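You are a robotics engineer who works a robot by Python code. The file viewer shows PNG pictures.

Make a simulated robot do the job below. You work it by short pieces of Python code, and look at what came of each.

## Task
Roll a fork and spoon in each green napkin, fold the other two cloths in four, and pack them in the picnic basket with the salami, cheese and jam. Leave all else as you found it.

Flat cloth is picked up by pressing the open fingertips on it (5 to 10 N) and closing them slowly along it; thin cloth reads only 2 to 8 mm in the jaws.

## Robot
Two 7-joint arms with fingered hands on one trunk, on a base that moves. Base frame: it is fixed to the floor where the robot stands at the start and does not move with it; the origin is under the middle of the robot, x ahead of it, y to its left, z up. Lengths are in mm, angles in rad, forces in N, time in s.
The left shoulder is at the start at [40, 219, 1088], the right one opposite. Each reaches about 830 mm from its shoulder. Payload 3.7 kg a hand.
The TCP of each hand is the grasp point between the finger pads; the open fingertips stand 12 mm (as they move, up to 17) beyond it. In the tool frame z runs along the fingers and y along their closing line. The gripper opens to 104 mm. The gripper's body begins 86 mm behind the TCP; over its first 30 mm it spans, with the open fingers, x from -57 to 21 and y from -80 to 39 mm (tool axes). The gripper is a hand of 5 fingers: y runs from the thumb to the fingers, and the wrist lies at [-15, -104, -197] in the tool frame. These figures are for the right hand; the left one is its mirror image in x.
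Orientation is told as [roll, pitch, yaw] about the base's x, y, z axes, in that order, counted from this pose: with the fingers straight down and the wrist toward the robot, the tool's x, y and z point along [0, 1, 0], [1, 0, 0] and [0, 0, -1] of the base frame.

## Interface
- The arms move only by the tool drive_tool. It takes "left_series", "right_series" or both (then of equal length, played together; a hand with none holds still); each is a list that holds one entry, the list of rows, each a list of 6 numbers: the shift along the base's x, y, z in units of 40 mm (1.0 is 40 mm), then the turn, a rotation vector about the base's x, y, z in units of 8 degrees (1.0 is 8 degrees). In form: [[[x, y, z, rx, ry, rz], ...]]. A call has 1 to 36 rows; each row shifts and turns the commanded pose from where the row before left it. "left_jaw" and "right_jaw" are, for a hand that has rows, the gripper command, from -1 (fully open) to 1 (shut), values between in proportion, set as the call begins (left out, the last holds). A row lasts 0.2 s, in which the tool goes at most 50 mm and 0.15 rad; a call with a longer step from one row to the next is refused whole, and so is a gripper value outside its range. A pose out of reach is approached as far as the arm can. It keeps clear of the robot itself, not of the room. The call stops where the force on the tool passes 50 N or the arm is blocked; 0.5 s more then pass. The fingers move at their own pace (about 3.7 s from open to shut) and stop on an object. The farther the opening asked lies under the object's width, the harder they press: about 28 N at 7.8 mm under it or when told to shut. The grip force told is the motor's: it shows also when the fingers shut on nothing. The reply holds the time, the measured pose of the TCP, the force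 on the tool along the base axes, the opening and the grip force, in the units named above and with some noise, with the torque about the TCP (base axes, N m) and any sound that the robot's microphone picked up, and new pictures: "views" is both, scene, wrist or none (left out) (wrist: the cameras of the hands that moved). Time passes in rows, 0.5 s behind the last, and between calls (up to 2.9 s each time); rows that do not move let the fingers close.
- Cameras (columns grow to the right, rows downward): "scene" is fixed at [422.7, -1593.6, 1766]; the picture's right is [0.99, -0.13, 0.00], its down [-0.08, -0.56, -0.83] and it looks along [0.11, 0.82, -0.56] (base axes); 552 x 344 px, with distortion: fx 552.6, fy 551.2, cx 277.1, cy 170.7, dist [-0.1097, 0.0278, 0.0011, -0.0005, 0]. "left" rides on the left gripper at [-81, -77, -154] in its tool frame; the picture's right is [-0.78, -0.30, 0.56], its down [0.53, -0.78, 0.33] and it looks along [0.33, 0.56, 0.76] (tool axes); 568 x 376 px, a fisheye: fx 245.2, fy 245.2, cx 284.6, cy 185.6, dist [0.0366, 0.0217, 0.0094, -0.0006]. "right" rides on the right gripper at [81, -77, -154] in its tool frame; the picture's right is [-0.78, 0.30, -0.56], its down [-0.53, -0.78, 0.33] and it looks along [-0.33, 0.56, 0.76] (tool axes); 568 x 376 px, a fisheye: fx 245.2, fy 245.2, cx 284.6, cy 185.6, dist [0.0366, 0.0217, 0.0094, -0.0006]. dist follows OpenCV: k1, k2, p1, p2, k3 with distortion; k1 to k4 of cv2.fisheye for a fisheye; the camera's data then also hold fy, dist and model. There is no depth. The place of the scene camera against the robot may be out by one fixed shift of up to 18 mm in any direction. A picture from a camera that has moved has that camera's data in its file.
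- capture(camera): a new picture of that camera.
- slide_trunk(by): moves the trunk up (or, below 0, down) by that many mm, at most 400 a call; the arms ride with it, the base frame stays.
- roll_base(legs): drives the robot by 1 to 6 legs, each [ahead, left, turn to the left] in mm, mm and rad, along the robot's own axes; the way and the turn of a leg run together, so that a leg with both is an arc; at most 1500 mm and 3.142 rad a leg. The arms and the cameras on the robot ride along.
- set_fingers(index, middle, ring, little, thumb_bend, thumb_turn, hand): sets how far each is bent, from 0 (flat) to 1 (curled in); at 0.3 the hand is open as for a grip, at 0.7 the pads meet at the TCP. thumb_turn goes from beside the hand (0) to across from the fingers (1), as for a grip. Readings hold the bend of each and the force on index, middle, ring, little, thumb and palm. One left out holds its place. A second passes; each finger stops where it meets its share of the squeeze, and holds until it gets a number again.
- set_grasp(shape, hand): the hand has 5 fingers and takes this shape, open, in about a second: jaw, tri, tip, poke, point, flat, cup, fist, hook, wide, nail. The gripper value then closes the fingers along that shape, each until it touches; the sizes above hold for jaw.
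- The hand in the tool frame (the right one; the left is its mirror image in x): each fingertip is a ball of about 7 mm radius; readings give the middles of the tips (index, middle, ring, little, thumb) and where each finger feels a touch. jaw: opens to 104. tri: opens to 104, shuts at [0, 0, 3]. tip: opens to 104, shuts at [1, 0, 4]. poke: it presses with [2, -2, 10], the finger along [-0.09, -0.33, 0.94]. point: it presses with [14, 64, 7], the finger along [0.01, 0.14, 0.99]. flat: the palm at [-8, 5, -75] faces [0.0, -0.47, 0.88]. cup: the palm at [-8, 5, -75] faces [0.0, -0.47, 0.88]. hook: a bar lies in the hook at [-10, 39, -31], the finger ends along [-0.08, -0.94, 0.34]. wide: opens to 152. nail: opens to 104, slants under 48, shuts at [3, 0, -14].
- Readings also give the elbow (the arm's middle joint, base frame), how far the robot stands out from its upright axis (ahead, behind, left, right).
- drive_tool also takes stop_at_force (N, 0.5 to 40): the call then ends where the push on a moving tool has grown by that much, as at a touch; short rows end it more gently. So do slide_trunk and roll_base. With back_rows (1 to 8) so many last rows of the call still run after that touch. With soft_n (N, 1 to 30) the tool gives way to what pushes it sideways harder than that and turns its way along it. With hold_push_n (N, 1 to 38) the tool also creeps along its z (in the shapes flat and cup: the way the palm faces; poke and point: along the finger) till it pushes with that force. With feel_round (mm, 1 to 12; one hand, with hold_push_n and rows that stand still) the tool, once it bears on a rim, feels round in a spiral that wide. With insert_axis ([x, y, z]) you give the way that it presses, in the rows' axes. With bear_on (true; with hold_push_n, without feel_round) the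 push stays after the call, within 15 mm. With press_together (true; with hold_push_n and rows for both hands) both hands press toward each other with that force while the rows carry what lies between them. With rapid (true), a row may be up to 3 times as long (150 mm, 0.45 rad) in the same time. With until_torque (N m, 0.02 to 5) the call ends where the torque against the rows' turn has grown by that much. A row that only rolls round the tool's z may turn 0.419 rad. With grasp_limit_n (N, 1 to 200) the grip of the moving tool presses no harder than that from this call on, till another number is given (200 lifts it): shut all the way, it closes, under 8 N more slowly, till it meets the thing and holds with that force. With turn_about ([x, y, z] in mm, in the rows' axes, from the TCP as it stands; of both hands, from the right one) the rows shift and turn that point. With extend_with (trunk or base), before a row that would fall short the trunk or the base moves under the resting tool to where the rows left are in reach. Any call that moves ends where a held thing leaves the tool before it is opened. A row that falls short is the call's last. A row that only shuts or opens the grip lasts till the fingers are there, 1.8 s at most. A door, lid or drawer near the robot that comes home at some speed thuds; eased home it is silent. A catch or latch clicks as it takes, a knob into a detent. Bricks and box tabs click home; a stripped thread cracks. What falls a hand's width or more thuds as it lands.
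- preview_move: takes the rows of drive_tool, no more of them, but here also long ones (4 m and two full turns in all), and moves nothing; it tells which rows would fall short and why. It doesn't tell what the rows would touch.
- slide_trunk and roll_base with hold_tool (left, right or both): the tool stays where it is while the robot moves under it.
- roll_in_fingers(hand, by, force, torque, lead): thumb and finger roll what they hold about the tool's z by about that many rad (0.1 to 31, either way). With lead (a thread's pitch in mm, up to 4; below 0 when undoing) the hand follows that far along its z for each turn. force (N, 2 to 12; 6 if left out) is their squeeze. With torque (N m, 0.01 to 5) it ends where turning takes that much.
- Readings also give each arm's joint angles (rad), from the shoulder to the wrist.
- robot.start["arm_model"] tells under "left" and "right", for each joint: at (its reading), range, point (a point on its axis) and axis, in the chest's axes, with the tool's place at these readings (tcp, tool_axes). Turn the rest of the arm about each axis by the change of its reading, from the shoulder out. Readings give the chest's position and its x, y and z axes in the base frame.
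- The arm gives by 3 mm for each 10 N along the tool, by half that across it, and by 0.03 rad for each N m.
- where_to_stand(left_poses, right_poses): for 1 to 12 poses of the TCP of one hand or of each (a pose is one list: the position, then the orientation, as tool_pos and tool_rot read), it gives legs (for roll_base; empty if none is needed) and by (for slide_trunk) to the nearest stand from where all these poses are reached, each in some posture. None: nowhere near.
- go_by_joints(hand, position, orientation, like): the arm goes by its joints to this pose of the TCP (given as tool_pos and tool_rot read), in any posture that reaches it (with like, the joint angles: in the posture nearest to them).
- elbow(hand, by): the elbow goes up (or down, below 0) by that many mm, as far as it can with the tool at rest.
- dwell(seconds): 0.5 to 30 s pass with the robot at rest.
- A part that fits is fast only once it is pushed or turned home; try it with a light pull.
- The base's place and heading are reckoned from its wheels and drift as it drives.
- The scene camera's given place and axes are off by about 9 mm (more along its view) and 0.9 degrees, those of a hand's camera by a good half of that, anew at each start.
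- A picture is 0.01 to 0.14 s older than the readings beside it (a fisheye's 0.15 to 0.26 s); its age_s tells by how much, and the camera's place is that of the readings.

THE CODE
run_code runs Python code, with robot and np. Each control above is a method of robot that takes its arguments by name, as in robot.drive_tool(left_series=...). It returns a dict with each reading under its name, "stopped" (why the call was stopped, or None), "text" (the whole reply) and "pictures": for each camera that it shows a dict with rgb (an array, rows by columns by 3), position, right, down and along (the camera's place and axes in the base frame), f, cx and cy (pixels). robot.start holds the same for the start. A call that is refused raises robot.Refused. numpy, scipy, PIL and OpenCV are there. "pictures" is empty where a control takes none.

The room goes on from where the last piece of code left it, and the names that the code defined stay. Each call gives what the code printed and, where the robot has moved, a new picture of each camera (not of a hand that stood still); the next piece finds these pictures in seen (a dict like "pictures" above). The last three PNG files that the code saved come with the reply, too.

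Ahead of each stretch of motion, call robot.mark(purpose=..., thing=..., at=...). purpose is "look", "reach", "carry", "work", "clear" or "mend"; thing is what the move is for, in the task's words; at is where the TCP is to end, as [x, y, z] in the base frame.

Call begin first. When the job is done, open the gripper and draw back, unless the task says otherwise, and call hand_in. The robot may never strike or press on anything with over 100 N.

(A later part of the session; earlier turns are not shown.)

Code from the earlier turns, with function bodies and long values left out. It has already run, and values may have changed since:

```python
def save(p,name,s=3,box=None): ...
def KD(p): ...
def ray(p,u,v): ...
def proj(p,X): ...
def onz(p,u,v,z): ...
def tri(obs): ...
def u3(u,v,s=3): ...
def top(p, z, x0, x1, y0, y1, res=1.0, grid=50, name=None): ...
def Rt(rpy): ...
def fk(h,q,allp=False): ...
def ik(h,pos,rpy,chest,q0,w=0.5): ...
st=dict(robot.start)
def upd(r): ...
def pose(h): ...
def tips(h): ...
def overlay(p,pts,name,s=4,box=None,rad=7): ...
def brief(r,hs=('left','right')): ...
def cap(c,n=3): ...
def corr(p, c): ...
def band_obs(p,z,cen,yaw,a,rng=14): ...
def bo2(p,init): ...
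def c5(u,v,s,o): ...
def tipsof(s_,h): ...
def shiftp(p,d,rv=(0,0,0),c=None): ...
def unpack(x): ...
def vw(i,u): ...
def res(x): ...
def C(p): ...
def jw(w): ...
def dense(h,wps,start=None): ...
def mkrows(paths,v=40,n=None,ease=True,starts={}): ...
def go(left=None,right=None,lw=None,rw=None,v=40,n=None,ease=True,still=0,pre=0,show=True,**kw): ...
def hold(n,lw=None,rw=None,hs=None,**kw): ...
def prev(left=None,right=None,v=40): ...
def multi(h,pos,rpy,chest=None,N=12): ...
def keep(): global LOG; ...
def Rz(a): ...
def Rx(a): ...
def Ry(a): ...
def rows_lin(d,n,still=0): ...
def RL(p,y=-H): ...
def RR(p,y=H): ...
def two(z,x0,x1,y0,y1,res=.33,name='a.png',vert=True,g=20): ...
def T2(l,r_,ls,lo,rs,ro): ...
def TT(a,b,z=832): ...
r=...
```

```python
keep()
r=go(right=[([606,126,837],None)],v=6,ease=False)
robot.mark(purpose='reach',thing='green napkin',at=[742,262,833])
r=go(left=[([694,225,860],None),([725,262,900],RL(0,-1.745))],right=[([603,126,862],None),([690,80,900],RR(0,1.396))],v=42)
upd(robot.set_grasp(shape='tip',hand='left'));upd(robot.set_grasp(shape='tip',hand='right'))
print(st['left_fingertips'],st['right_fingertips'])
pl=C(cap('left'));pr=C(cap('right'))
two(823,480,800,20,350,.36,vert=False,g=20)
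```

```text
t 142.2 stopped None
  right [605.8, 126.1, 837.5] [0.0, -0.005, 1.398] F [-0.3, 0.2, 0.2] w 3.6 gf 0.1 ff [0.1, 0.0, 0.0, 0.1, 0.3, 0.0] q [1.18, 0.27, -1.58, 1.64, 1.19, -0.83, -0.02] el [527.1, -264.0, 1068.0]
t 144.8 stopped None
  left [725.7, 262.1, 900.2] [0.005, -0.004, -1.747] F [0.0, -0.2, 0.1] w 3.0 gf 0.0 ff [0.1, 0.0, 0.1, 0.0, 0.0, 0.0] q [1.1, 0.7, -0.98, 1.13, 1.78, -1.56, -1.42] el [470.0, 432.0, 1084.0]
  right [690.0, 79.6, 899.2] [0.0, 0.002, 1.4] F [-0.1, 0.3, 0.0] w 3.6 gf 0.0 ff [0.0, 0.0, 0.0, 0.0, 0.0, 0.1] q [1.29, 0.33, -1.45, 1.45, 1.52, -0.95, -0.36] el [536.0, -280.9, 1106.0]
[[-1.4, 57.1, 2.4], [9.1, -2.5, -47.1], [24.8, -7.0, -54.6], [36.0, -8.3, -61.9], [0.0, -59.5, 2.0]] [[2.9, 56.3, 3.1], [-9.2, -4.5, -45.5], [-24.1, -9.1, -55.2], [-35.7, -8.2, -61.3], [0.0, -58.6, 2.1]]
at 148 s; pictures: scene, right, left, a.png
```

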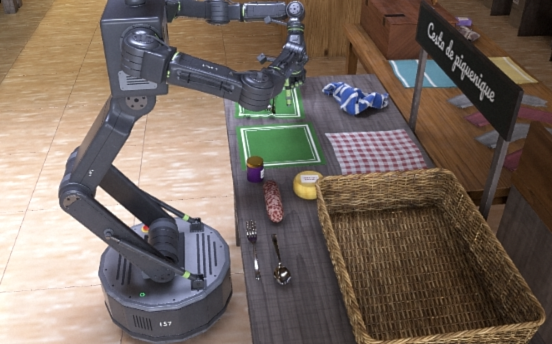

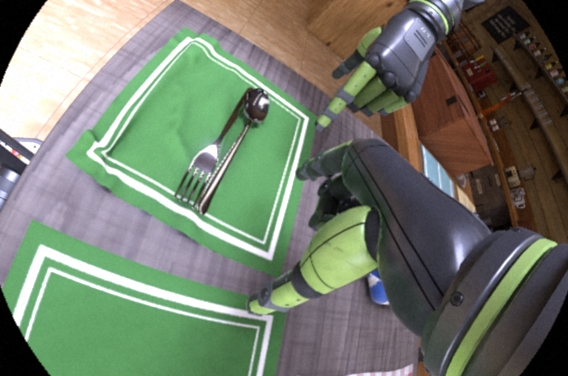

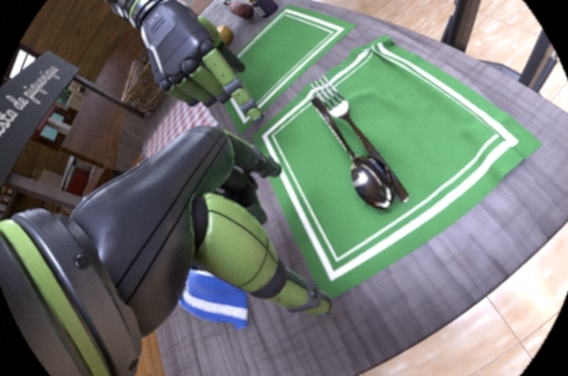

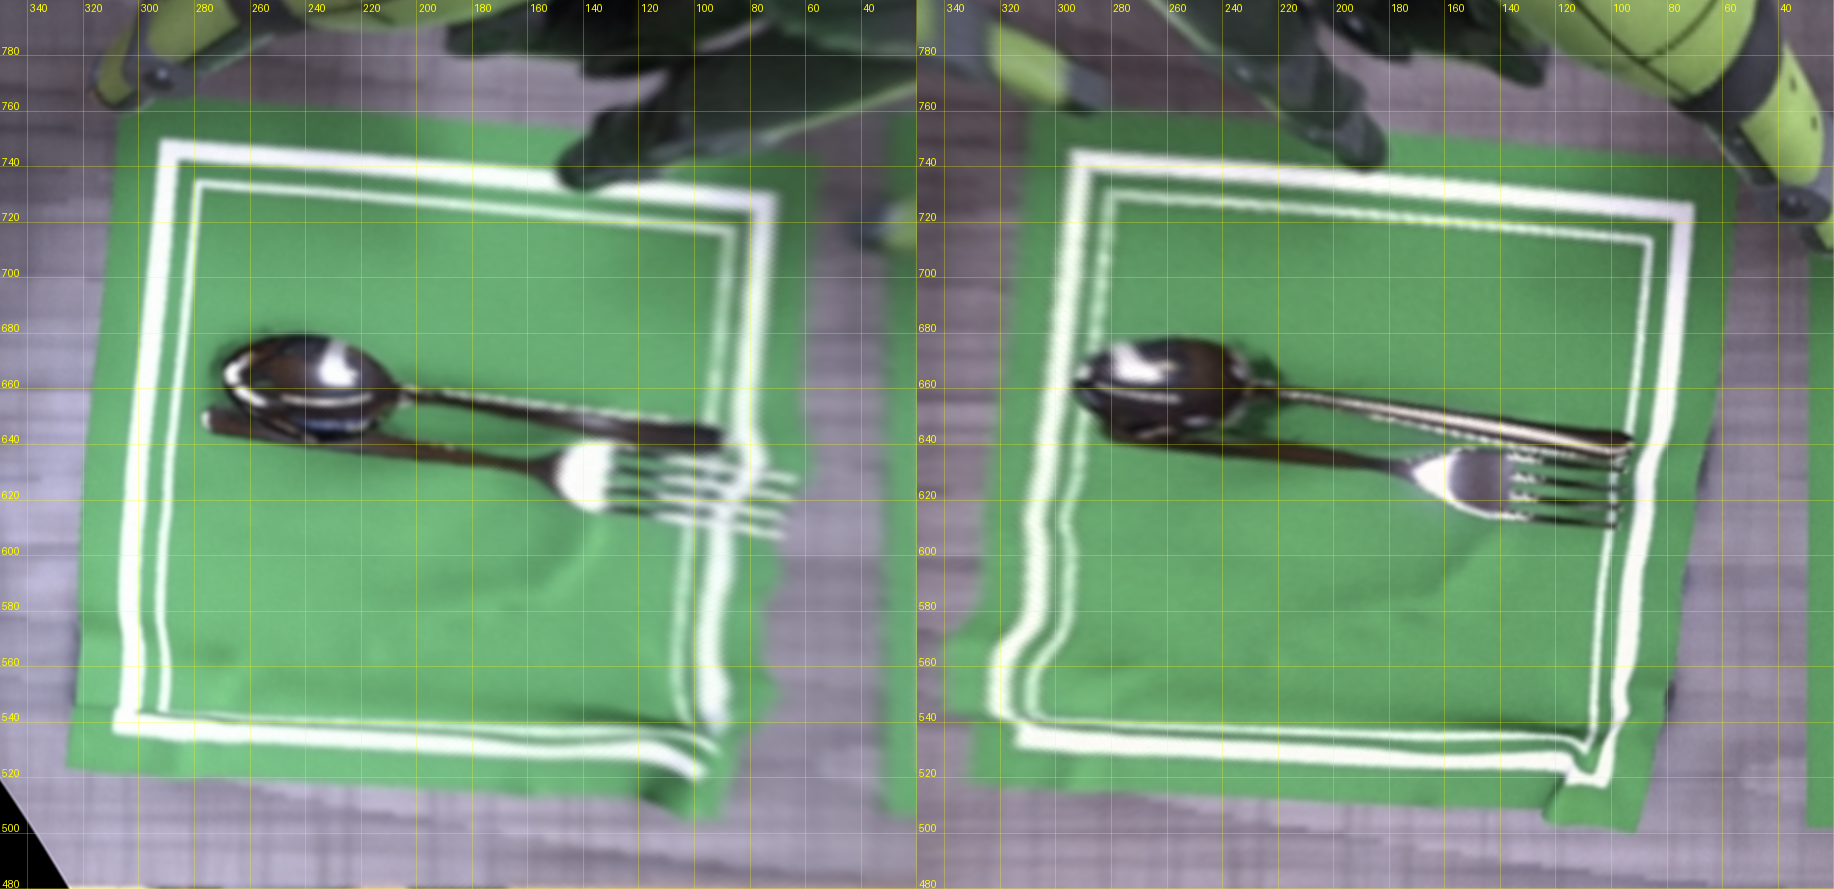

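```python
keep()
robot.mark(purpose='mend',thing='fork and spoon',at=[644,178,835])
r=go(left=[([640,270,905],RL(0,-1.6)),([535,235,875],RL(0)),([530,215,836],RL(0))],right=[([660,100,900],RR(0,1.45)),([615,150,885],RR(0,1.476)),([612,165,872],RR(0,1.476))],lw=40,rw=12,v=32,still=1)
r=hold(3,hs=['left'],hold_push_n=4)
r=go(right=[([615,181,852],None),([616,181,835.3],None)],v=10,ease=False,stop_at_force=3)
print(tips('left'),tips('right'))
```

```text
t 151.3 stopped None
  left [528.5, 215.2, 836.3] [-0.003, 0.006, -1.573] F [0.1, -0.1, 0.1] w 39.6 gf 0.1 ff [0.0, 0.1, 0.0, 0.0, 0.0, 0.0] q [0.65, 1.14, -1.02, 2.07, 1.61, -1.02, -0.89] el [335.9, 522.1, 1075.0]
  right [611.8, 165.2, 872.3] [0.001, 0.004, 1.47] F [0.1, 0.1, 0.5] w 12.0 gf 0.0 ff [0.1, 0.0, 0.0, 0.0, 0.0, 0.0] q [1.25, 0.15, -1.55, 1.53, 1.33, -0.89, -0.11] el [542.1, -225.0, 1089.0]
t 152.2 stopped None
  left [529.2, 214.8, 833.3] [-0.002, 0.002, -1.571] F [-0.3, -0.2, 5.0] w 39.6 gf 0.2 ff [3.0, 0.0, 0.0, 0.0, 0.1, 0.1] q [0.64, 1.14, -1.02, 2.06, 1.61, -1.01, -0.9] el [336.0, 521.1, 1074.0]
t 154.4 stopped None
  right [616.0, 180.8, 835.2] [-0.005, 0.003, 1.478] F [-0.1, 0.2, 0.0] w 12.0 gf 0.0 ff [0.0, 0.0, 0.0, 0.1, 0.0, 0.0] q [1.19, 0.09, -1.58, 1.41, 1.3, -0.84, -0.18] el [534.9, -204.8, 1068.9]
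[[528.824 187.601 829.501]
 [538.501 218.98  881.563]
 [554.234 221.945 888.   ]
 [566.568 223.218 895.951]
 [529.348 242.8   830.3  ]] [[616.933 192.752 830.963]
 [623.99  176.382 882.254]
 [640.2   171.886 890.945]
 [651.095 169.484 896.905]
 [615.233 167.003 832.244]]
at 154 s; pictures: scene, right, left
```

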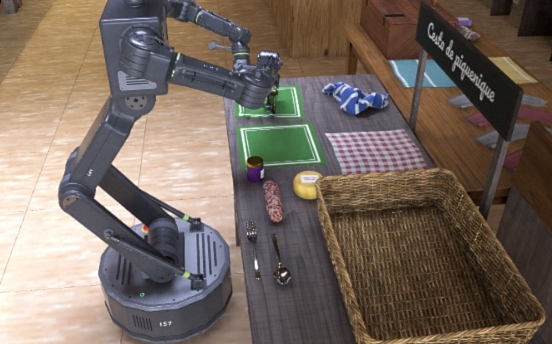

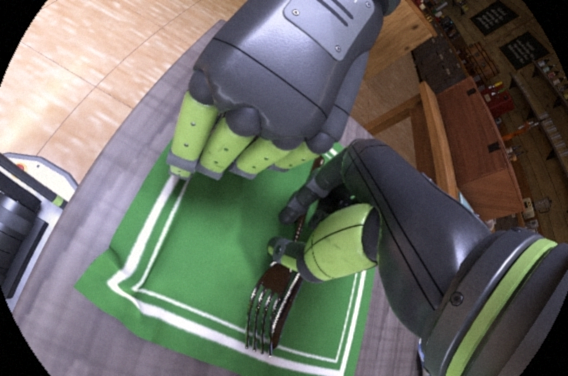

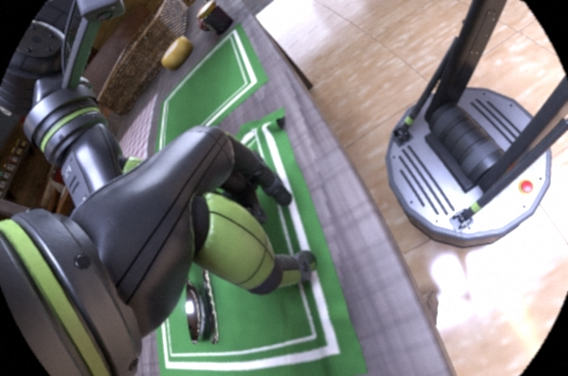

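```python
keep()
r=go(right=[([646,179,835.3],None)],v=6,ease=False)
pr=C(cap('right'));top(pr,826,560,780,40,300,.3,20,name='a.png')
```

```text
t 156.0 stopped None
  right [646.2, 178.7, 834.9] [-0.003, 0.003, 1.478] F [-0.1, 0.5, -0.2] w 12.2 gf 0.0 ff [0.1, 0.1, 0.0, 0.0, 0.1, 0.0] q [1.19, 0.06, -1.54, 1.28, 1.39, -0.85, -0.32] el [536.0, -196.0, 1070.1]
at 156 s; pictures: scene, right, a.png
```

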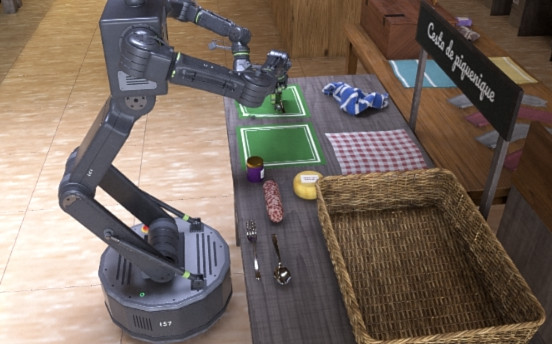

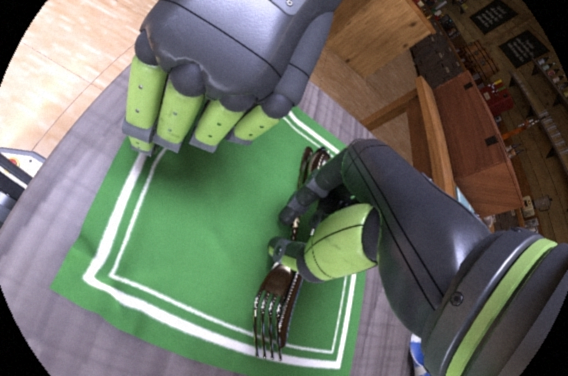

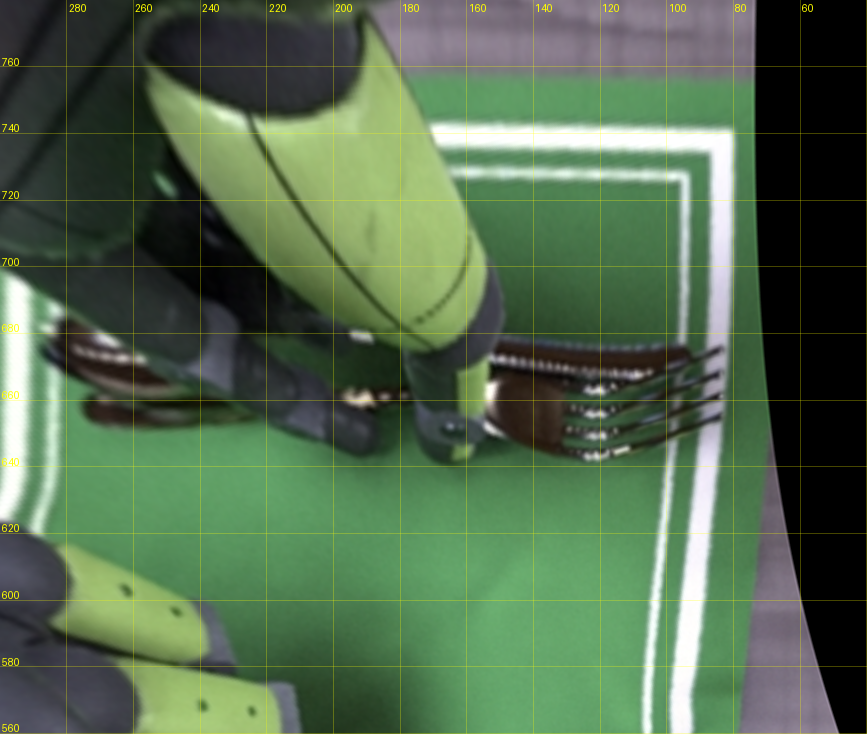

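```python
keep()
robot.mark(purpose='reach',thing='green napkin',at=[752,282,832])
r=go(left=[([531,218,865],None),([600,285,895],RL(0.1))],right=[([641,178,862],None),([625,105,895],RR(0.1))],lw=30,rw=30,v=42)
r=upd(robot.roll_base(legs=[[95,0,0]]));brief(r);print(r['robot x, y, heading'],r['chest position'],r['stands out'])
pl=C(cap('left'));pr=C(cap('right'))
two(823,480,800,20,350,.36,vert=False,g=20)
```

```text
t 157.7 stopped None
  left [600.0, 285.4, 893.2] [-0.101, -0.002, -1.573] F [0.2, 0.0, 0.0] w 29.4 gf 0.1 ff [0.0, 0.1, 0.0, 0.0, 0.0, 0.2] q [0.84, 1.09, -0.91, 1.71, 1.87, -1.37, -1.09] el [367.0, 513.9, 1088.0]
  right [625.2, 105.9, 895.4] [0.101, -0.003, 1.569] F [-0.2, 0.5, 0.1] w 29.8 gf 0.1 ff [0.0, 0.1, 0.0, 0.0, 0.0, 0.0] q [1.26, 0.29, -1.46, 1.52, 1.62, -1.01, -0.42] el [536.0, -269.0, 1095.0]
t 159.5 stopped None
  left [697.2, 285.6, 892.8] [-0.101, 0.0, -1.573] F [0.0, -0.1, 0.2] w 29.4 gf 0.1 ff [0.0, 0.0, 0.0, 0.0, 0.1, 0.0] q [0.84, 1.09, -0.91, 1.71, 1.87, -1.37, -1.09] el [464.0, 514.1, 1088.0]
  right [722.5, 105.7, 895.2] [0.103, -0.004, 1.571] F [-0.1, 0.5, 0.3] w 29.8 gf 0.1 ff [0.0, 0.0, 0.0, 0.0, 0.0, 0.0] q [1.26, 0.29, -1.46, 1.52, 1.62, -1.01, -0.42] el [634.0, -269.1, 1095.1]
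[296.5, 19.9, 0.005] [300.8, 22.8, 1186.3] [510.0, 330.0, 570.0, 350.0]
at 159 s; pictures: scene, right, left, a.png
```

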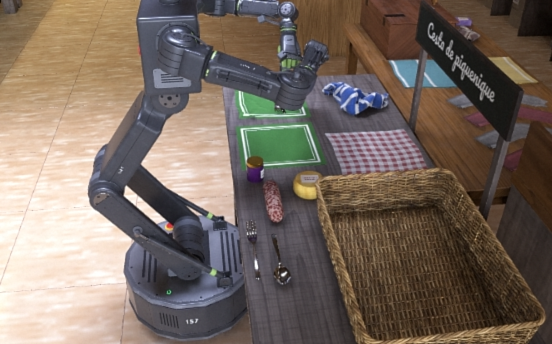

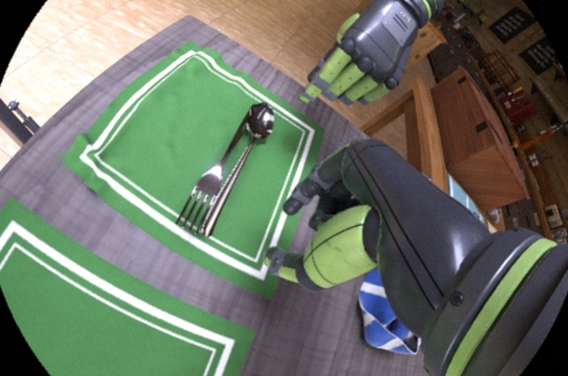

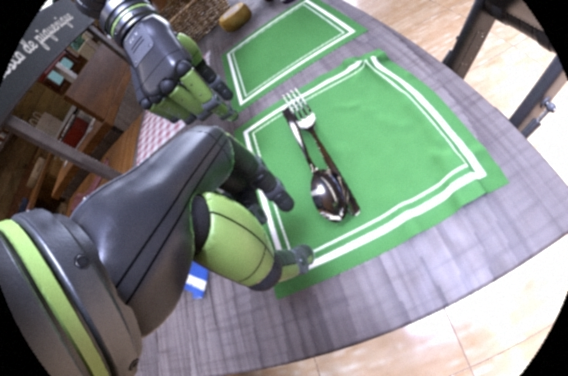

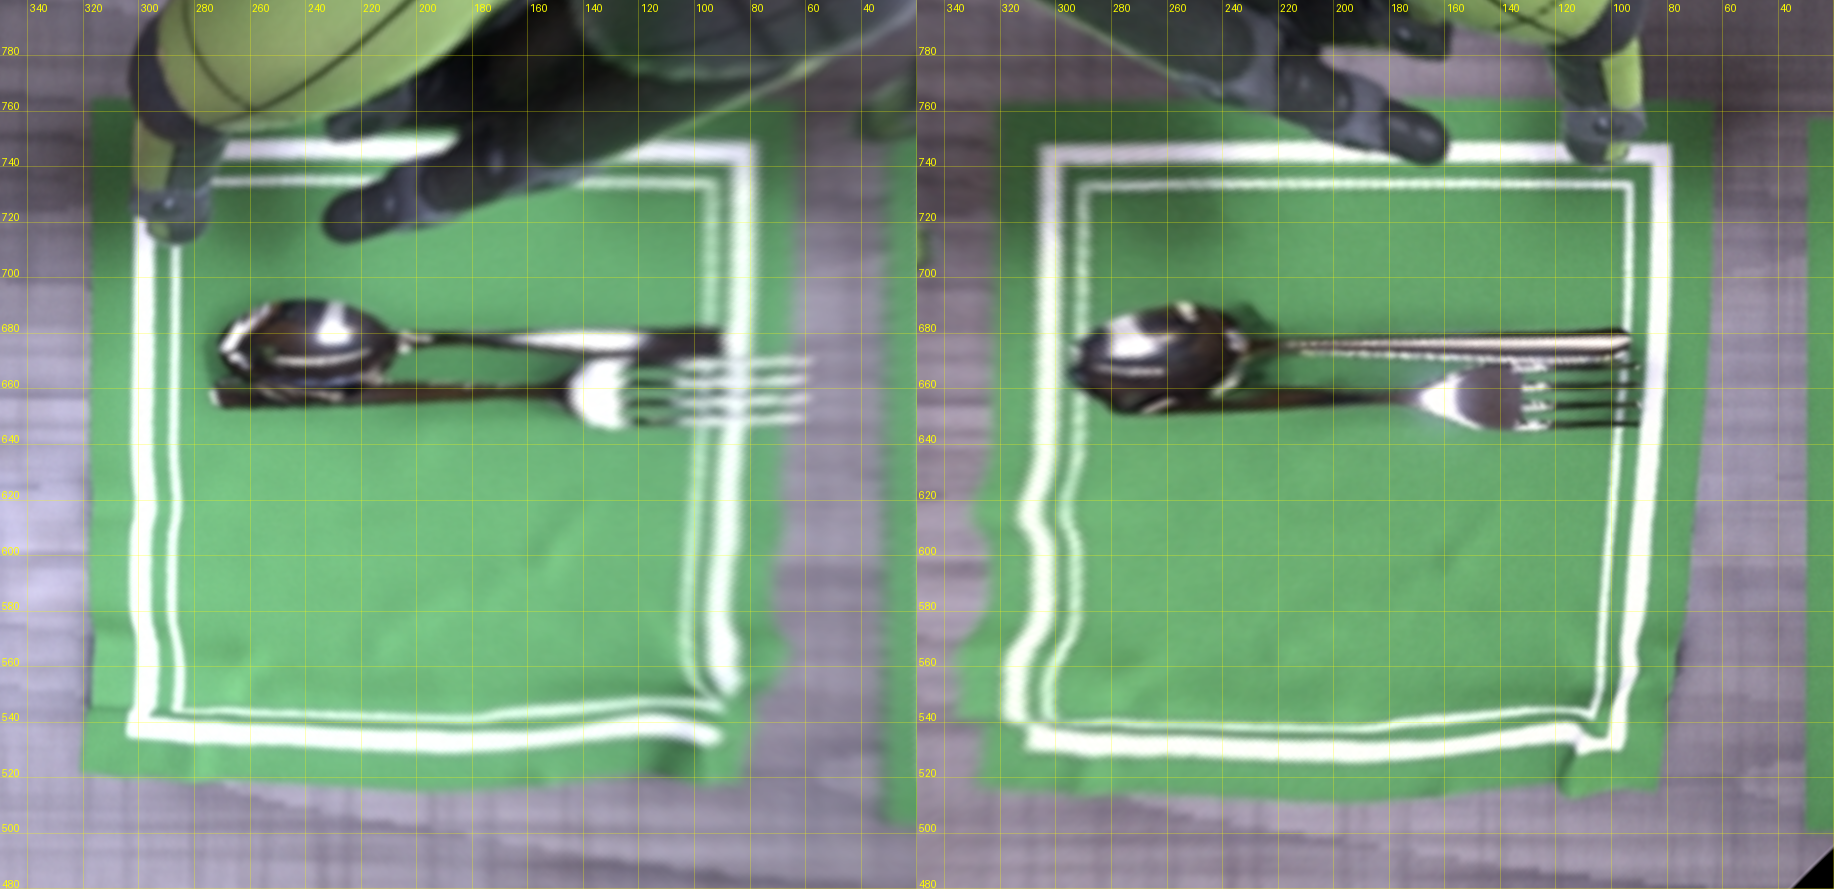

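```python
keep()
r=go(left=[([750,289,865],RL(0.42)),([759.5,289,837],RL(0.5))],right=[([750,92,865],RR(0.42)),([759.5,92,837],RR(0.5))],lw=28,rw=28,v=40,still=1)
r=hold(5,hs=['left','right'],hold_push_n=6)
print(tips('left')[[0,4]],tips('right')[[0,4]])
pl=C(cap('left'));pr=C(cap('right'))
two(823,680,800,40,340,.25,g=10)
```

```text
t 161.4 stopped None
  left [759.5, 289.0, 837.4] [-0.499, 0.004, -1.571] F [0.6, 0.6, 0.3] w 28.8 gf 0.1 ff [0.1, 0.1, 0.1, 0.0, 0.0, 0.0] q [1.04, 0.6, -1.04, 0.79, 1.83, -1.77, -1.27] el [576.0, 406.1, 1060.1]
  right [759.2, 91.9, 837.1] [0.501, -0.002, 1.573] F [-0.7, 1.3, 0.3] w 29.2 gf 0.0 ff [0.0, 0.0, 0.0, 0.0, 0.0, 0.0] q [1.16, 0.01, -1.34, 0.7, 1.95, -1.36, -0.88] el [631.2, -182.0, 1064.0]
t 162.5 stopped None
  left [757.0, 288.2, 834.1] [-0.498, 0.002, -1.571] F [1.9, 0.5, 5.2] w 29.2 gf 0.1 ff [2.5, 0.1, 0.0, 0.1, 2.6, 0.1] q [1.03, 0.61, -1.04, 0.81, 1.83, -1.76, -1.27] el [574.1, 407.0, 1057.1]
  right [756.0, 92.3, 832.6] [0.499, 0.0, 1.571] F [1.0, 0.4, 6.8] w 29.4 gf 0.1 ff [1.6, 0.0, 0.0, 0.0, 4.8, 0.0] q [1.15, 0.02, -1.35, 0.72, 1.94, -1.35, -0.88] el [629.1, -183.1, 1061.1]
[[755.173 267.908 830.497]
 [755.986 310.105 831.852]] [[753.69  113.    829.415]
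 [754.968  70.3   829.862]]
at 163 s; pictures: scene, right, left, a.png
```

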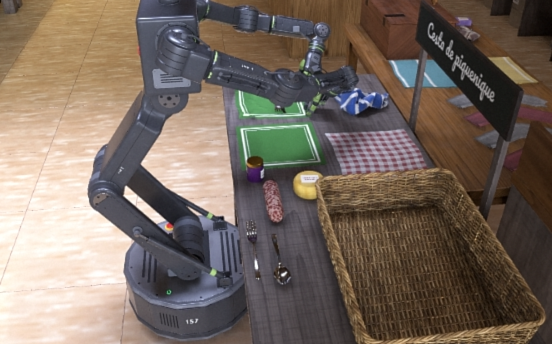

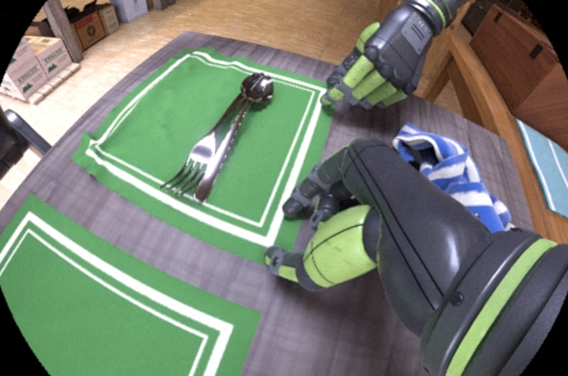

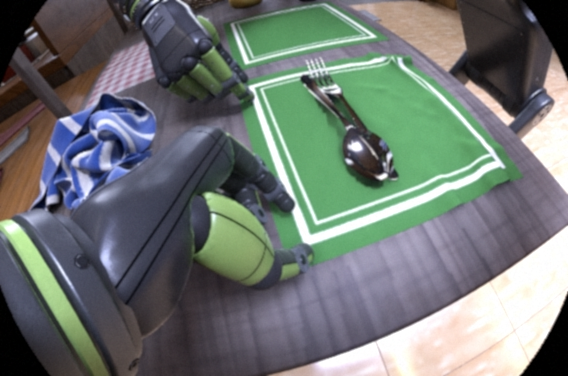

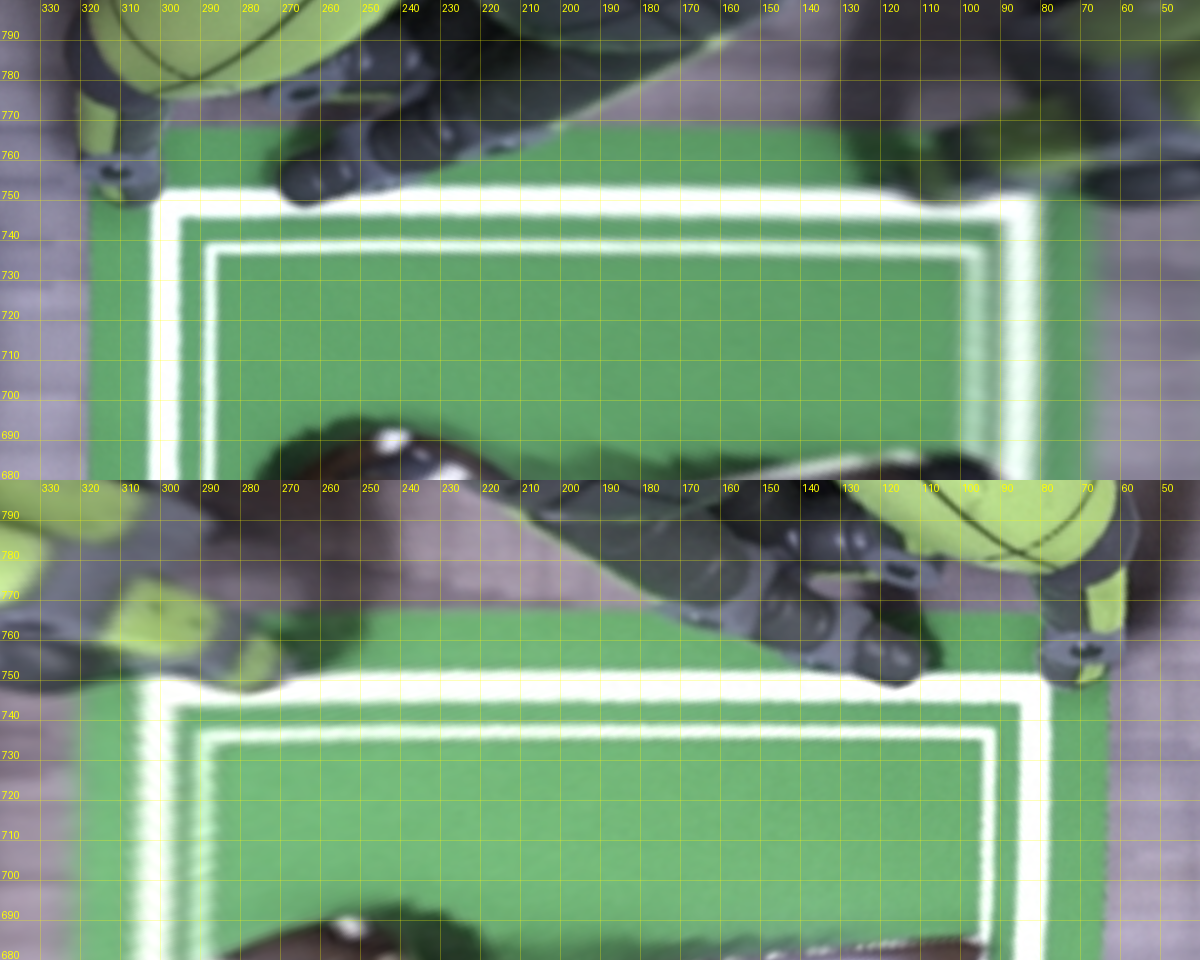

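```python
keep()
r=go(left=[([761,292,839],None),([769.5,297,837],None)],right=[([760,90,838],None),([769.5,86,836],None)],lw=25,rw=25,v=8,ease=False,still=1)
r=hold(4,hs=['left','right'],hold_push_n=6)
print(tips('left')[[0,4]],tips('right')[[0,4]])
pl=C(cap('left'));pr=C(cap('right'))
two(823,700,800,40,340,.25,g=10)
```

```text
t 163.4 stopped stopped in row 3 (left hand): the held thing left the tool; the commanded pose is now the measured one
  left [767.9, 296.9, 835.2] [-0.501, 0.002, -1.571] F [0.4, 0.5, 0.4] w 24.6 gf 0.0 ff [0.0, 0.1, 0.0, 0.0, 0.0, 0.1] q [1.07, 0.56, -1.05, 0.69, 1.81, -1.8, -1.33] el [585.1, 395.9, 1063.0]
  right [766.9, 86.2, 833.2] [0.501, -0.002, 1.571] F [-0.7, 1.4, 0.3] w 22.2 gf 0.0 ff [0.0, 0.0, 0.0, 0.1, 0.0, 0.0] q [1.16, -0.01, -1.33, 0.63, 1.95, -1.39, -0.93] el [629.9, -174.8, 1065.0]
t 164.7 stopped None
  left [765.7, 296.2, 834.3] [-0.497, 0.002, -1.571] F [0.9, 0.3, 5.0] w 25.4 gf 0.0 ff [3.7, 0.0, 0.1, 0.0, 1.3, 0.0] q [1.07, 0.57, -1.04, 0.7, 1.81, -1.79, -1.33] el [583.0, 397.1, 1061.9]
  right [765.2, 86.5, 832.4] [0.497, -0.002, 1.571] F [0.6, 0.8, 6.2] w 24.8 gf 0.1 ff [1.7, 0.0, 0.0, 0.1, 4.1, 0.1] q [1.16, -0.01, -1.33, 0.64, 1.94, -1.38, -0.92] el [630.0, -176.0, 1064.0]
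[[763.661 276.407 830.928]
 [764.307 316.506 831.344]] [[763.274 105.907 828.476]
 [763.598  66.605 829.819]]
at 165 s; pictures: scene, right, left, a.png
```

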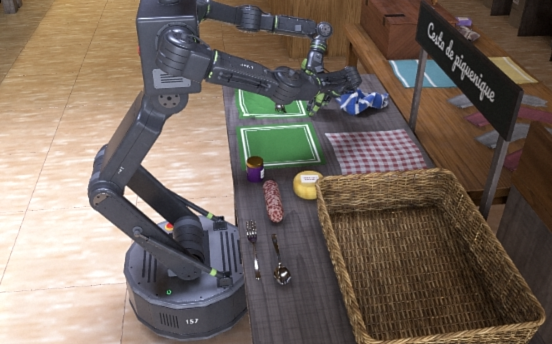

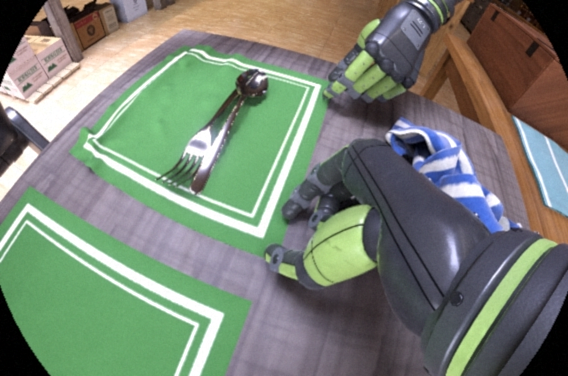

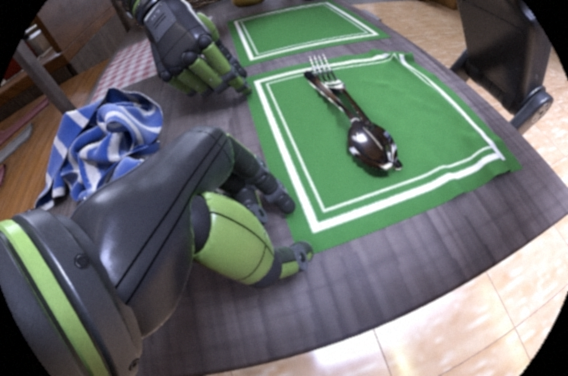

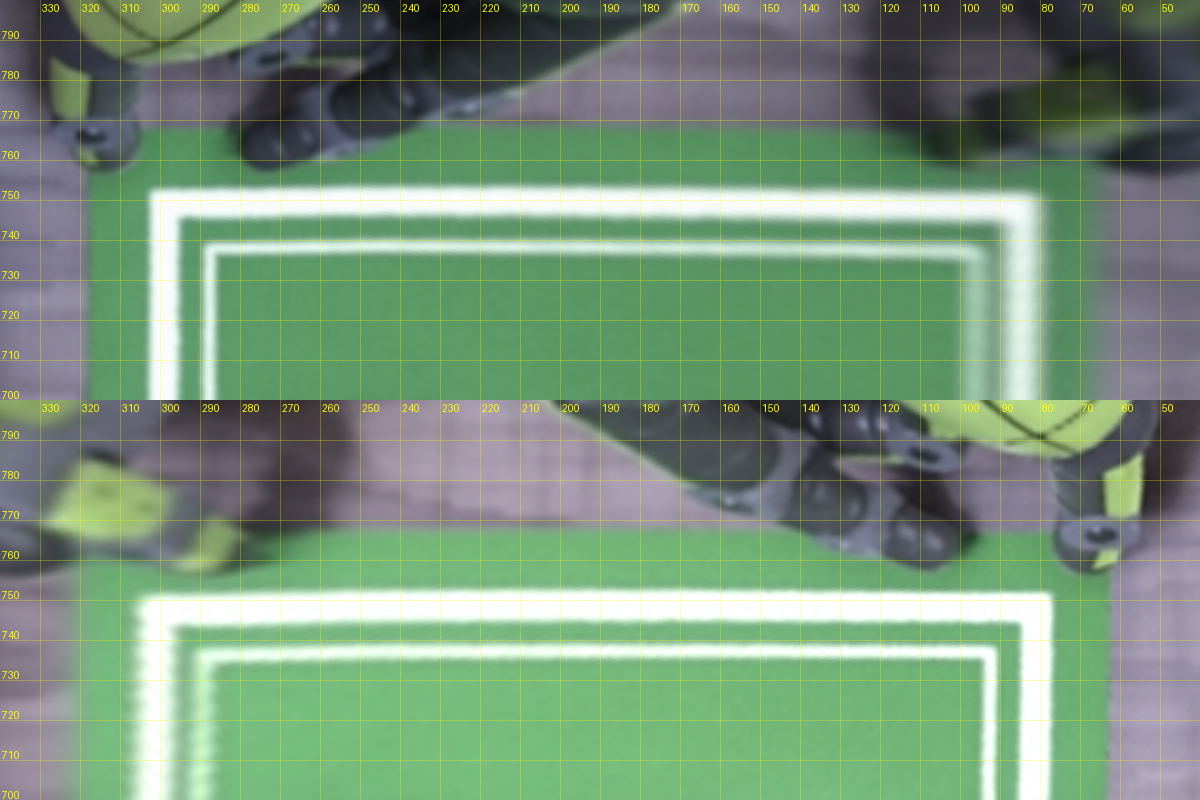

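```python
keep()
r=upd(robot.drive_tool(left_series=rows_lin([0,-11,0],4,4),right_series=rows_lin([0,11,0],4,4),left_jaw=1,right_jaw=1,hold_push_n=6,grasp_limit_n=20));brief(r)
print(tips('left')[[0,4]],tips('right')[[0,4]])
pl=C(cap('left'));pr=C(cap('right'))
save(pl,'a.png',7,(230,150,380,290));save(pr,'b.png',7,(200,150,350,290))
```

```text
t 166.8 stopped None
  left [765.4, 286.7, 834.1] [-0.499, 0.005, -1.571] F [0.2, 2.8, 5.6] w 0.0 gf 20.2 ff [0.0, 0.1, 0.0, 0.0, 0.0, 0.0] q [1.06, 0.56, -1.04, 0.73, 1.81, -1.78, -1.3] el [582.9, 396.0, 1060.1]
  right [764.4, 97.2, 832.2] [0.499, 0.002, 1.572] F [-0.2, -0.8, 6.6] w 0.0 gf 19.9 ff [0.0, 0.0, 0.1, 0.0, 0.1, 0.0] q [1.16, -0.05, -1.33, 0.59, 1.94, -1.38, -0.93] el [629.0, -163.0, 1065.8]
[[761.498 283.615 831.314]
 [761.324 293.314 831.458]] [[760.919  99.291 829.992]
 [760.929  90.491 830.009]]
at 169 s; pictures: scene, right, left, a.png, b.png
```

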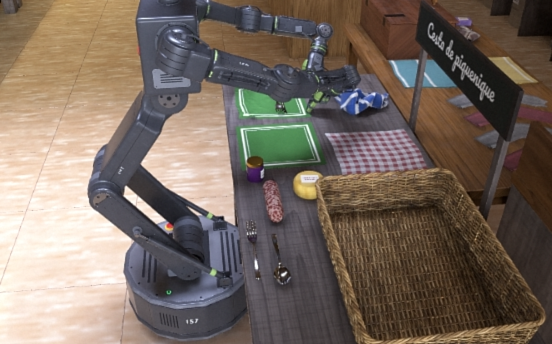

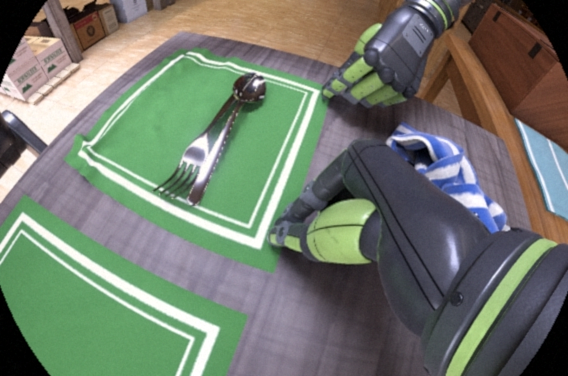

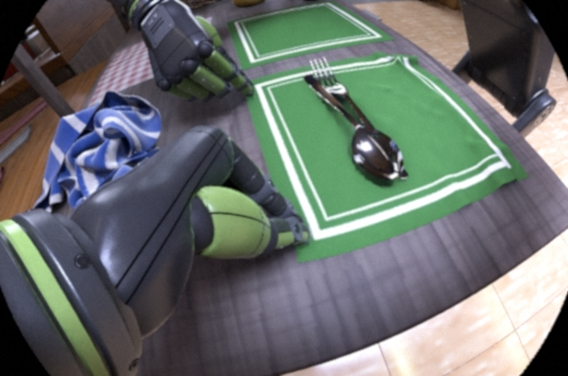

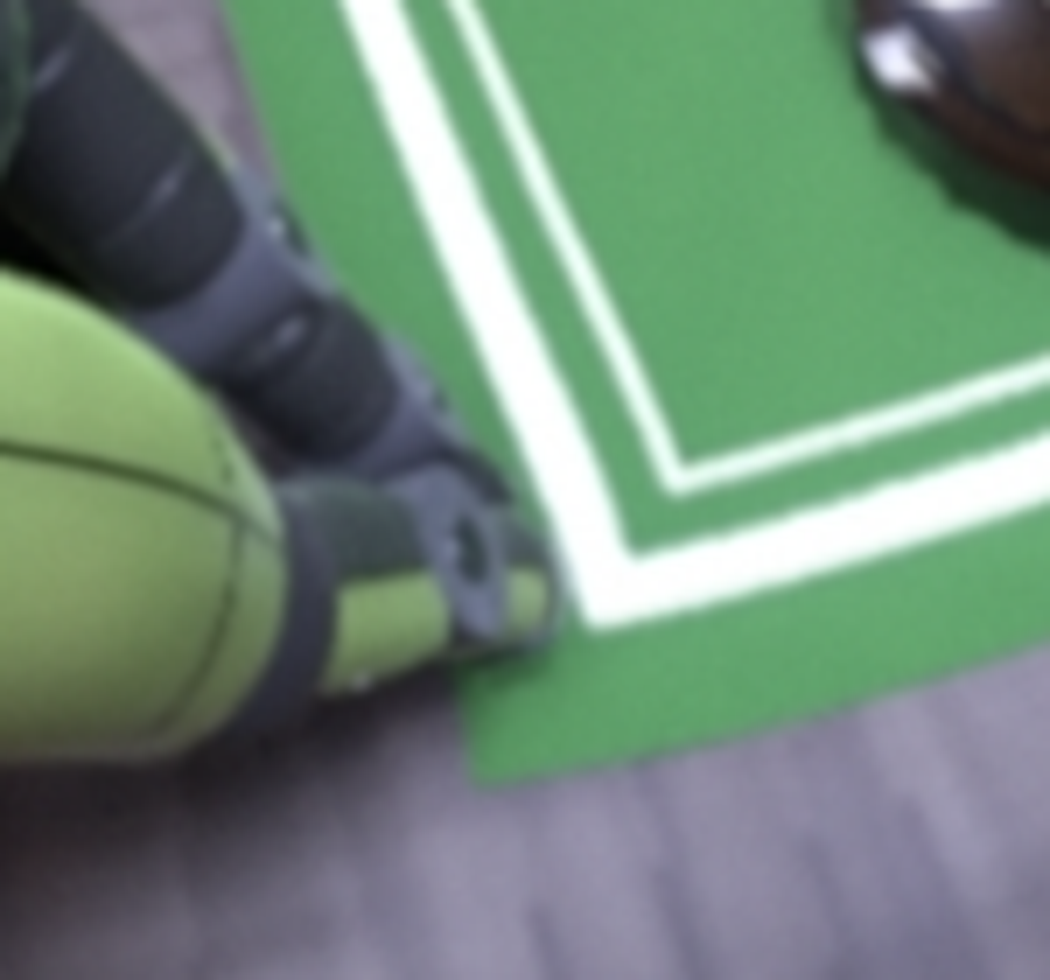

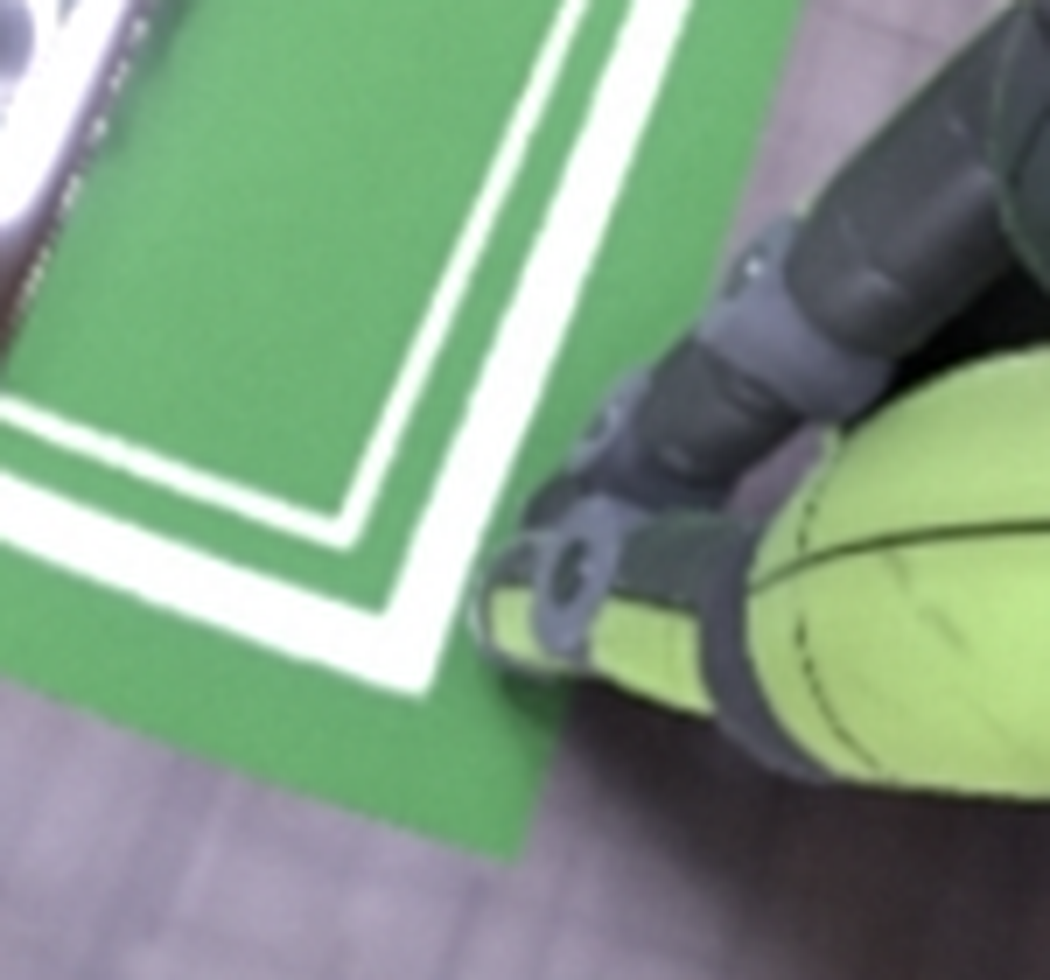

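```python
keep()
robot.mark(purpose='work',thing='green napkin',at=[645,287,855])
r=go(left=[([762,286.7,846],RL(0.45)),([756,286.7,858],RL(0.36))],right=[([761,97.2,845],RR(0.45)),([755,97.2,857],RR(0.36))],v=12,ease=False,still=1)
pl=C(cap('left'));pr=C(cap('right'))
save(pl,'a.png',5,(200,60,420,300));save(pr,'b.png',5,(150,60,370,300))
```

```text
t 171.3 stopped None
  left [755.8, 286.0, 854.7] [-0.361, -0.004, -1.573] F [0.5, 0.5, -0.1] w 0.0 gf 2.6 ff [0.0, 0.1, 0.1, 0.0, 0.1, 0.1] q [0.98, 0.73, -0.97, 1.09, 1.83, -1.67, -1.2] el [547.8, 440.3, 1058.8]
  right [754.5, 97.1, 854.0] [0.361, -0.002, 1.573] F [-0.4, 0.9, 0.1] w 0.0 gf 3.4 ff [0.0, 0.0, 0.0, 0.1, 0.0, 0.0] q [1.17, 0.13, -1.35, 1.01, 1.84, -1.23, -0.74] el [631.2, -218.1, 1065.9]
at 171 s; pictures: scene, right, left, a.png, b.png
```

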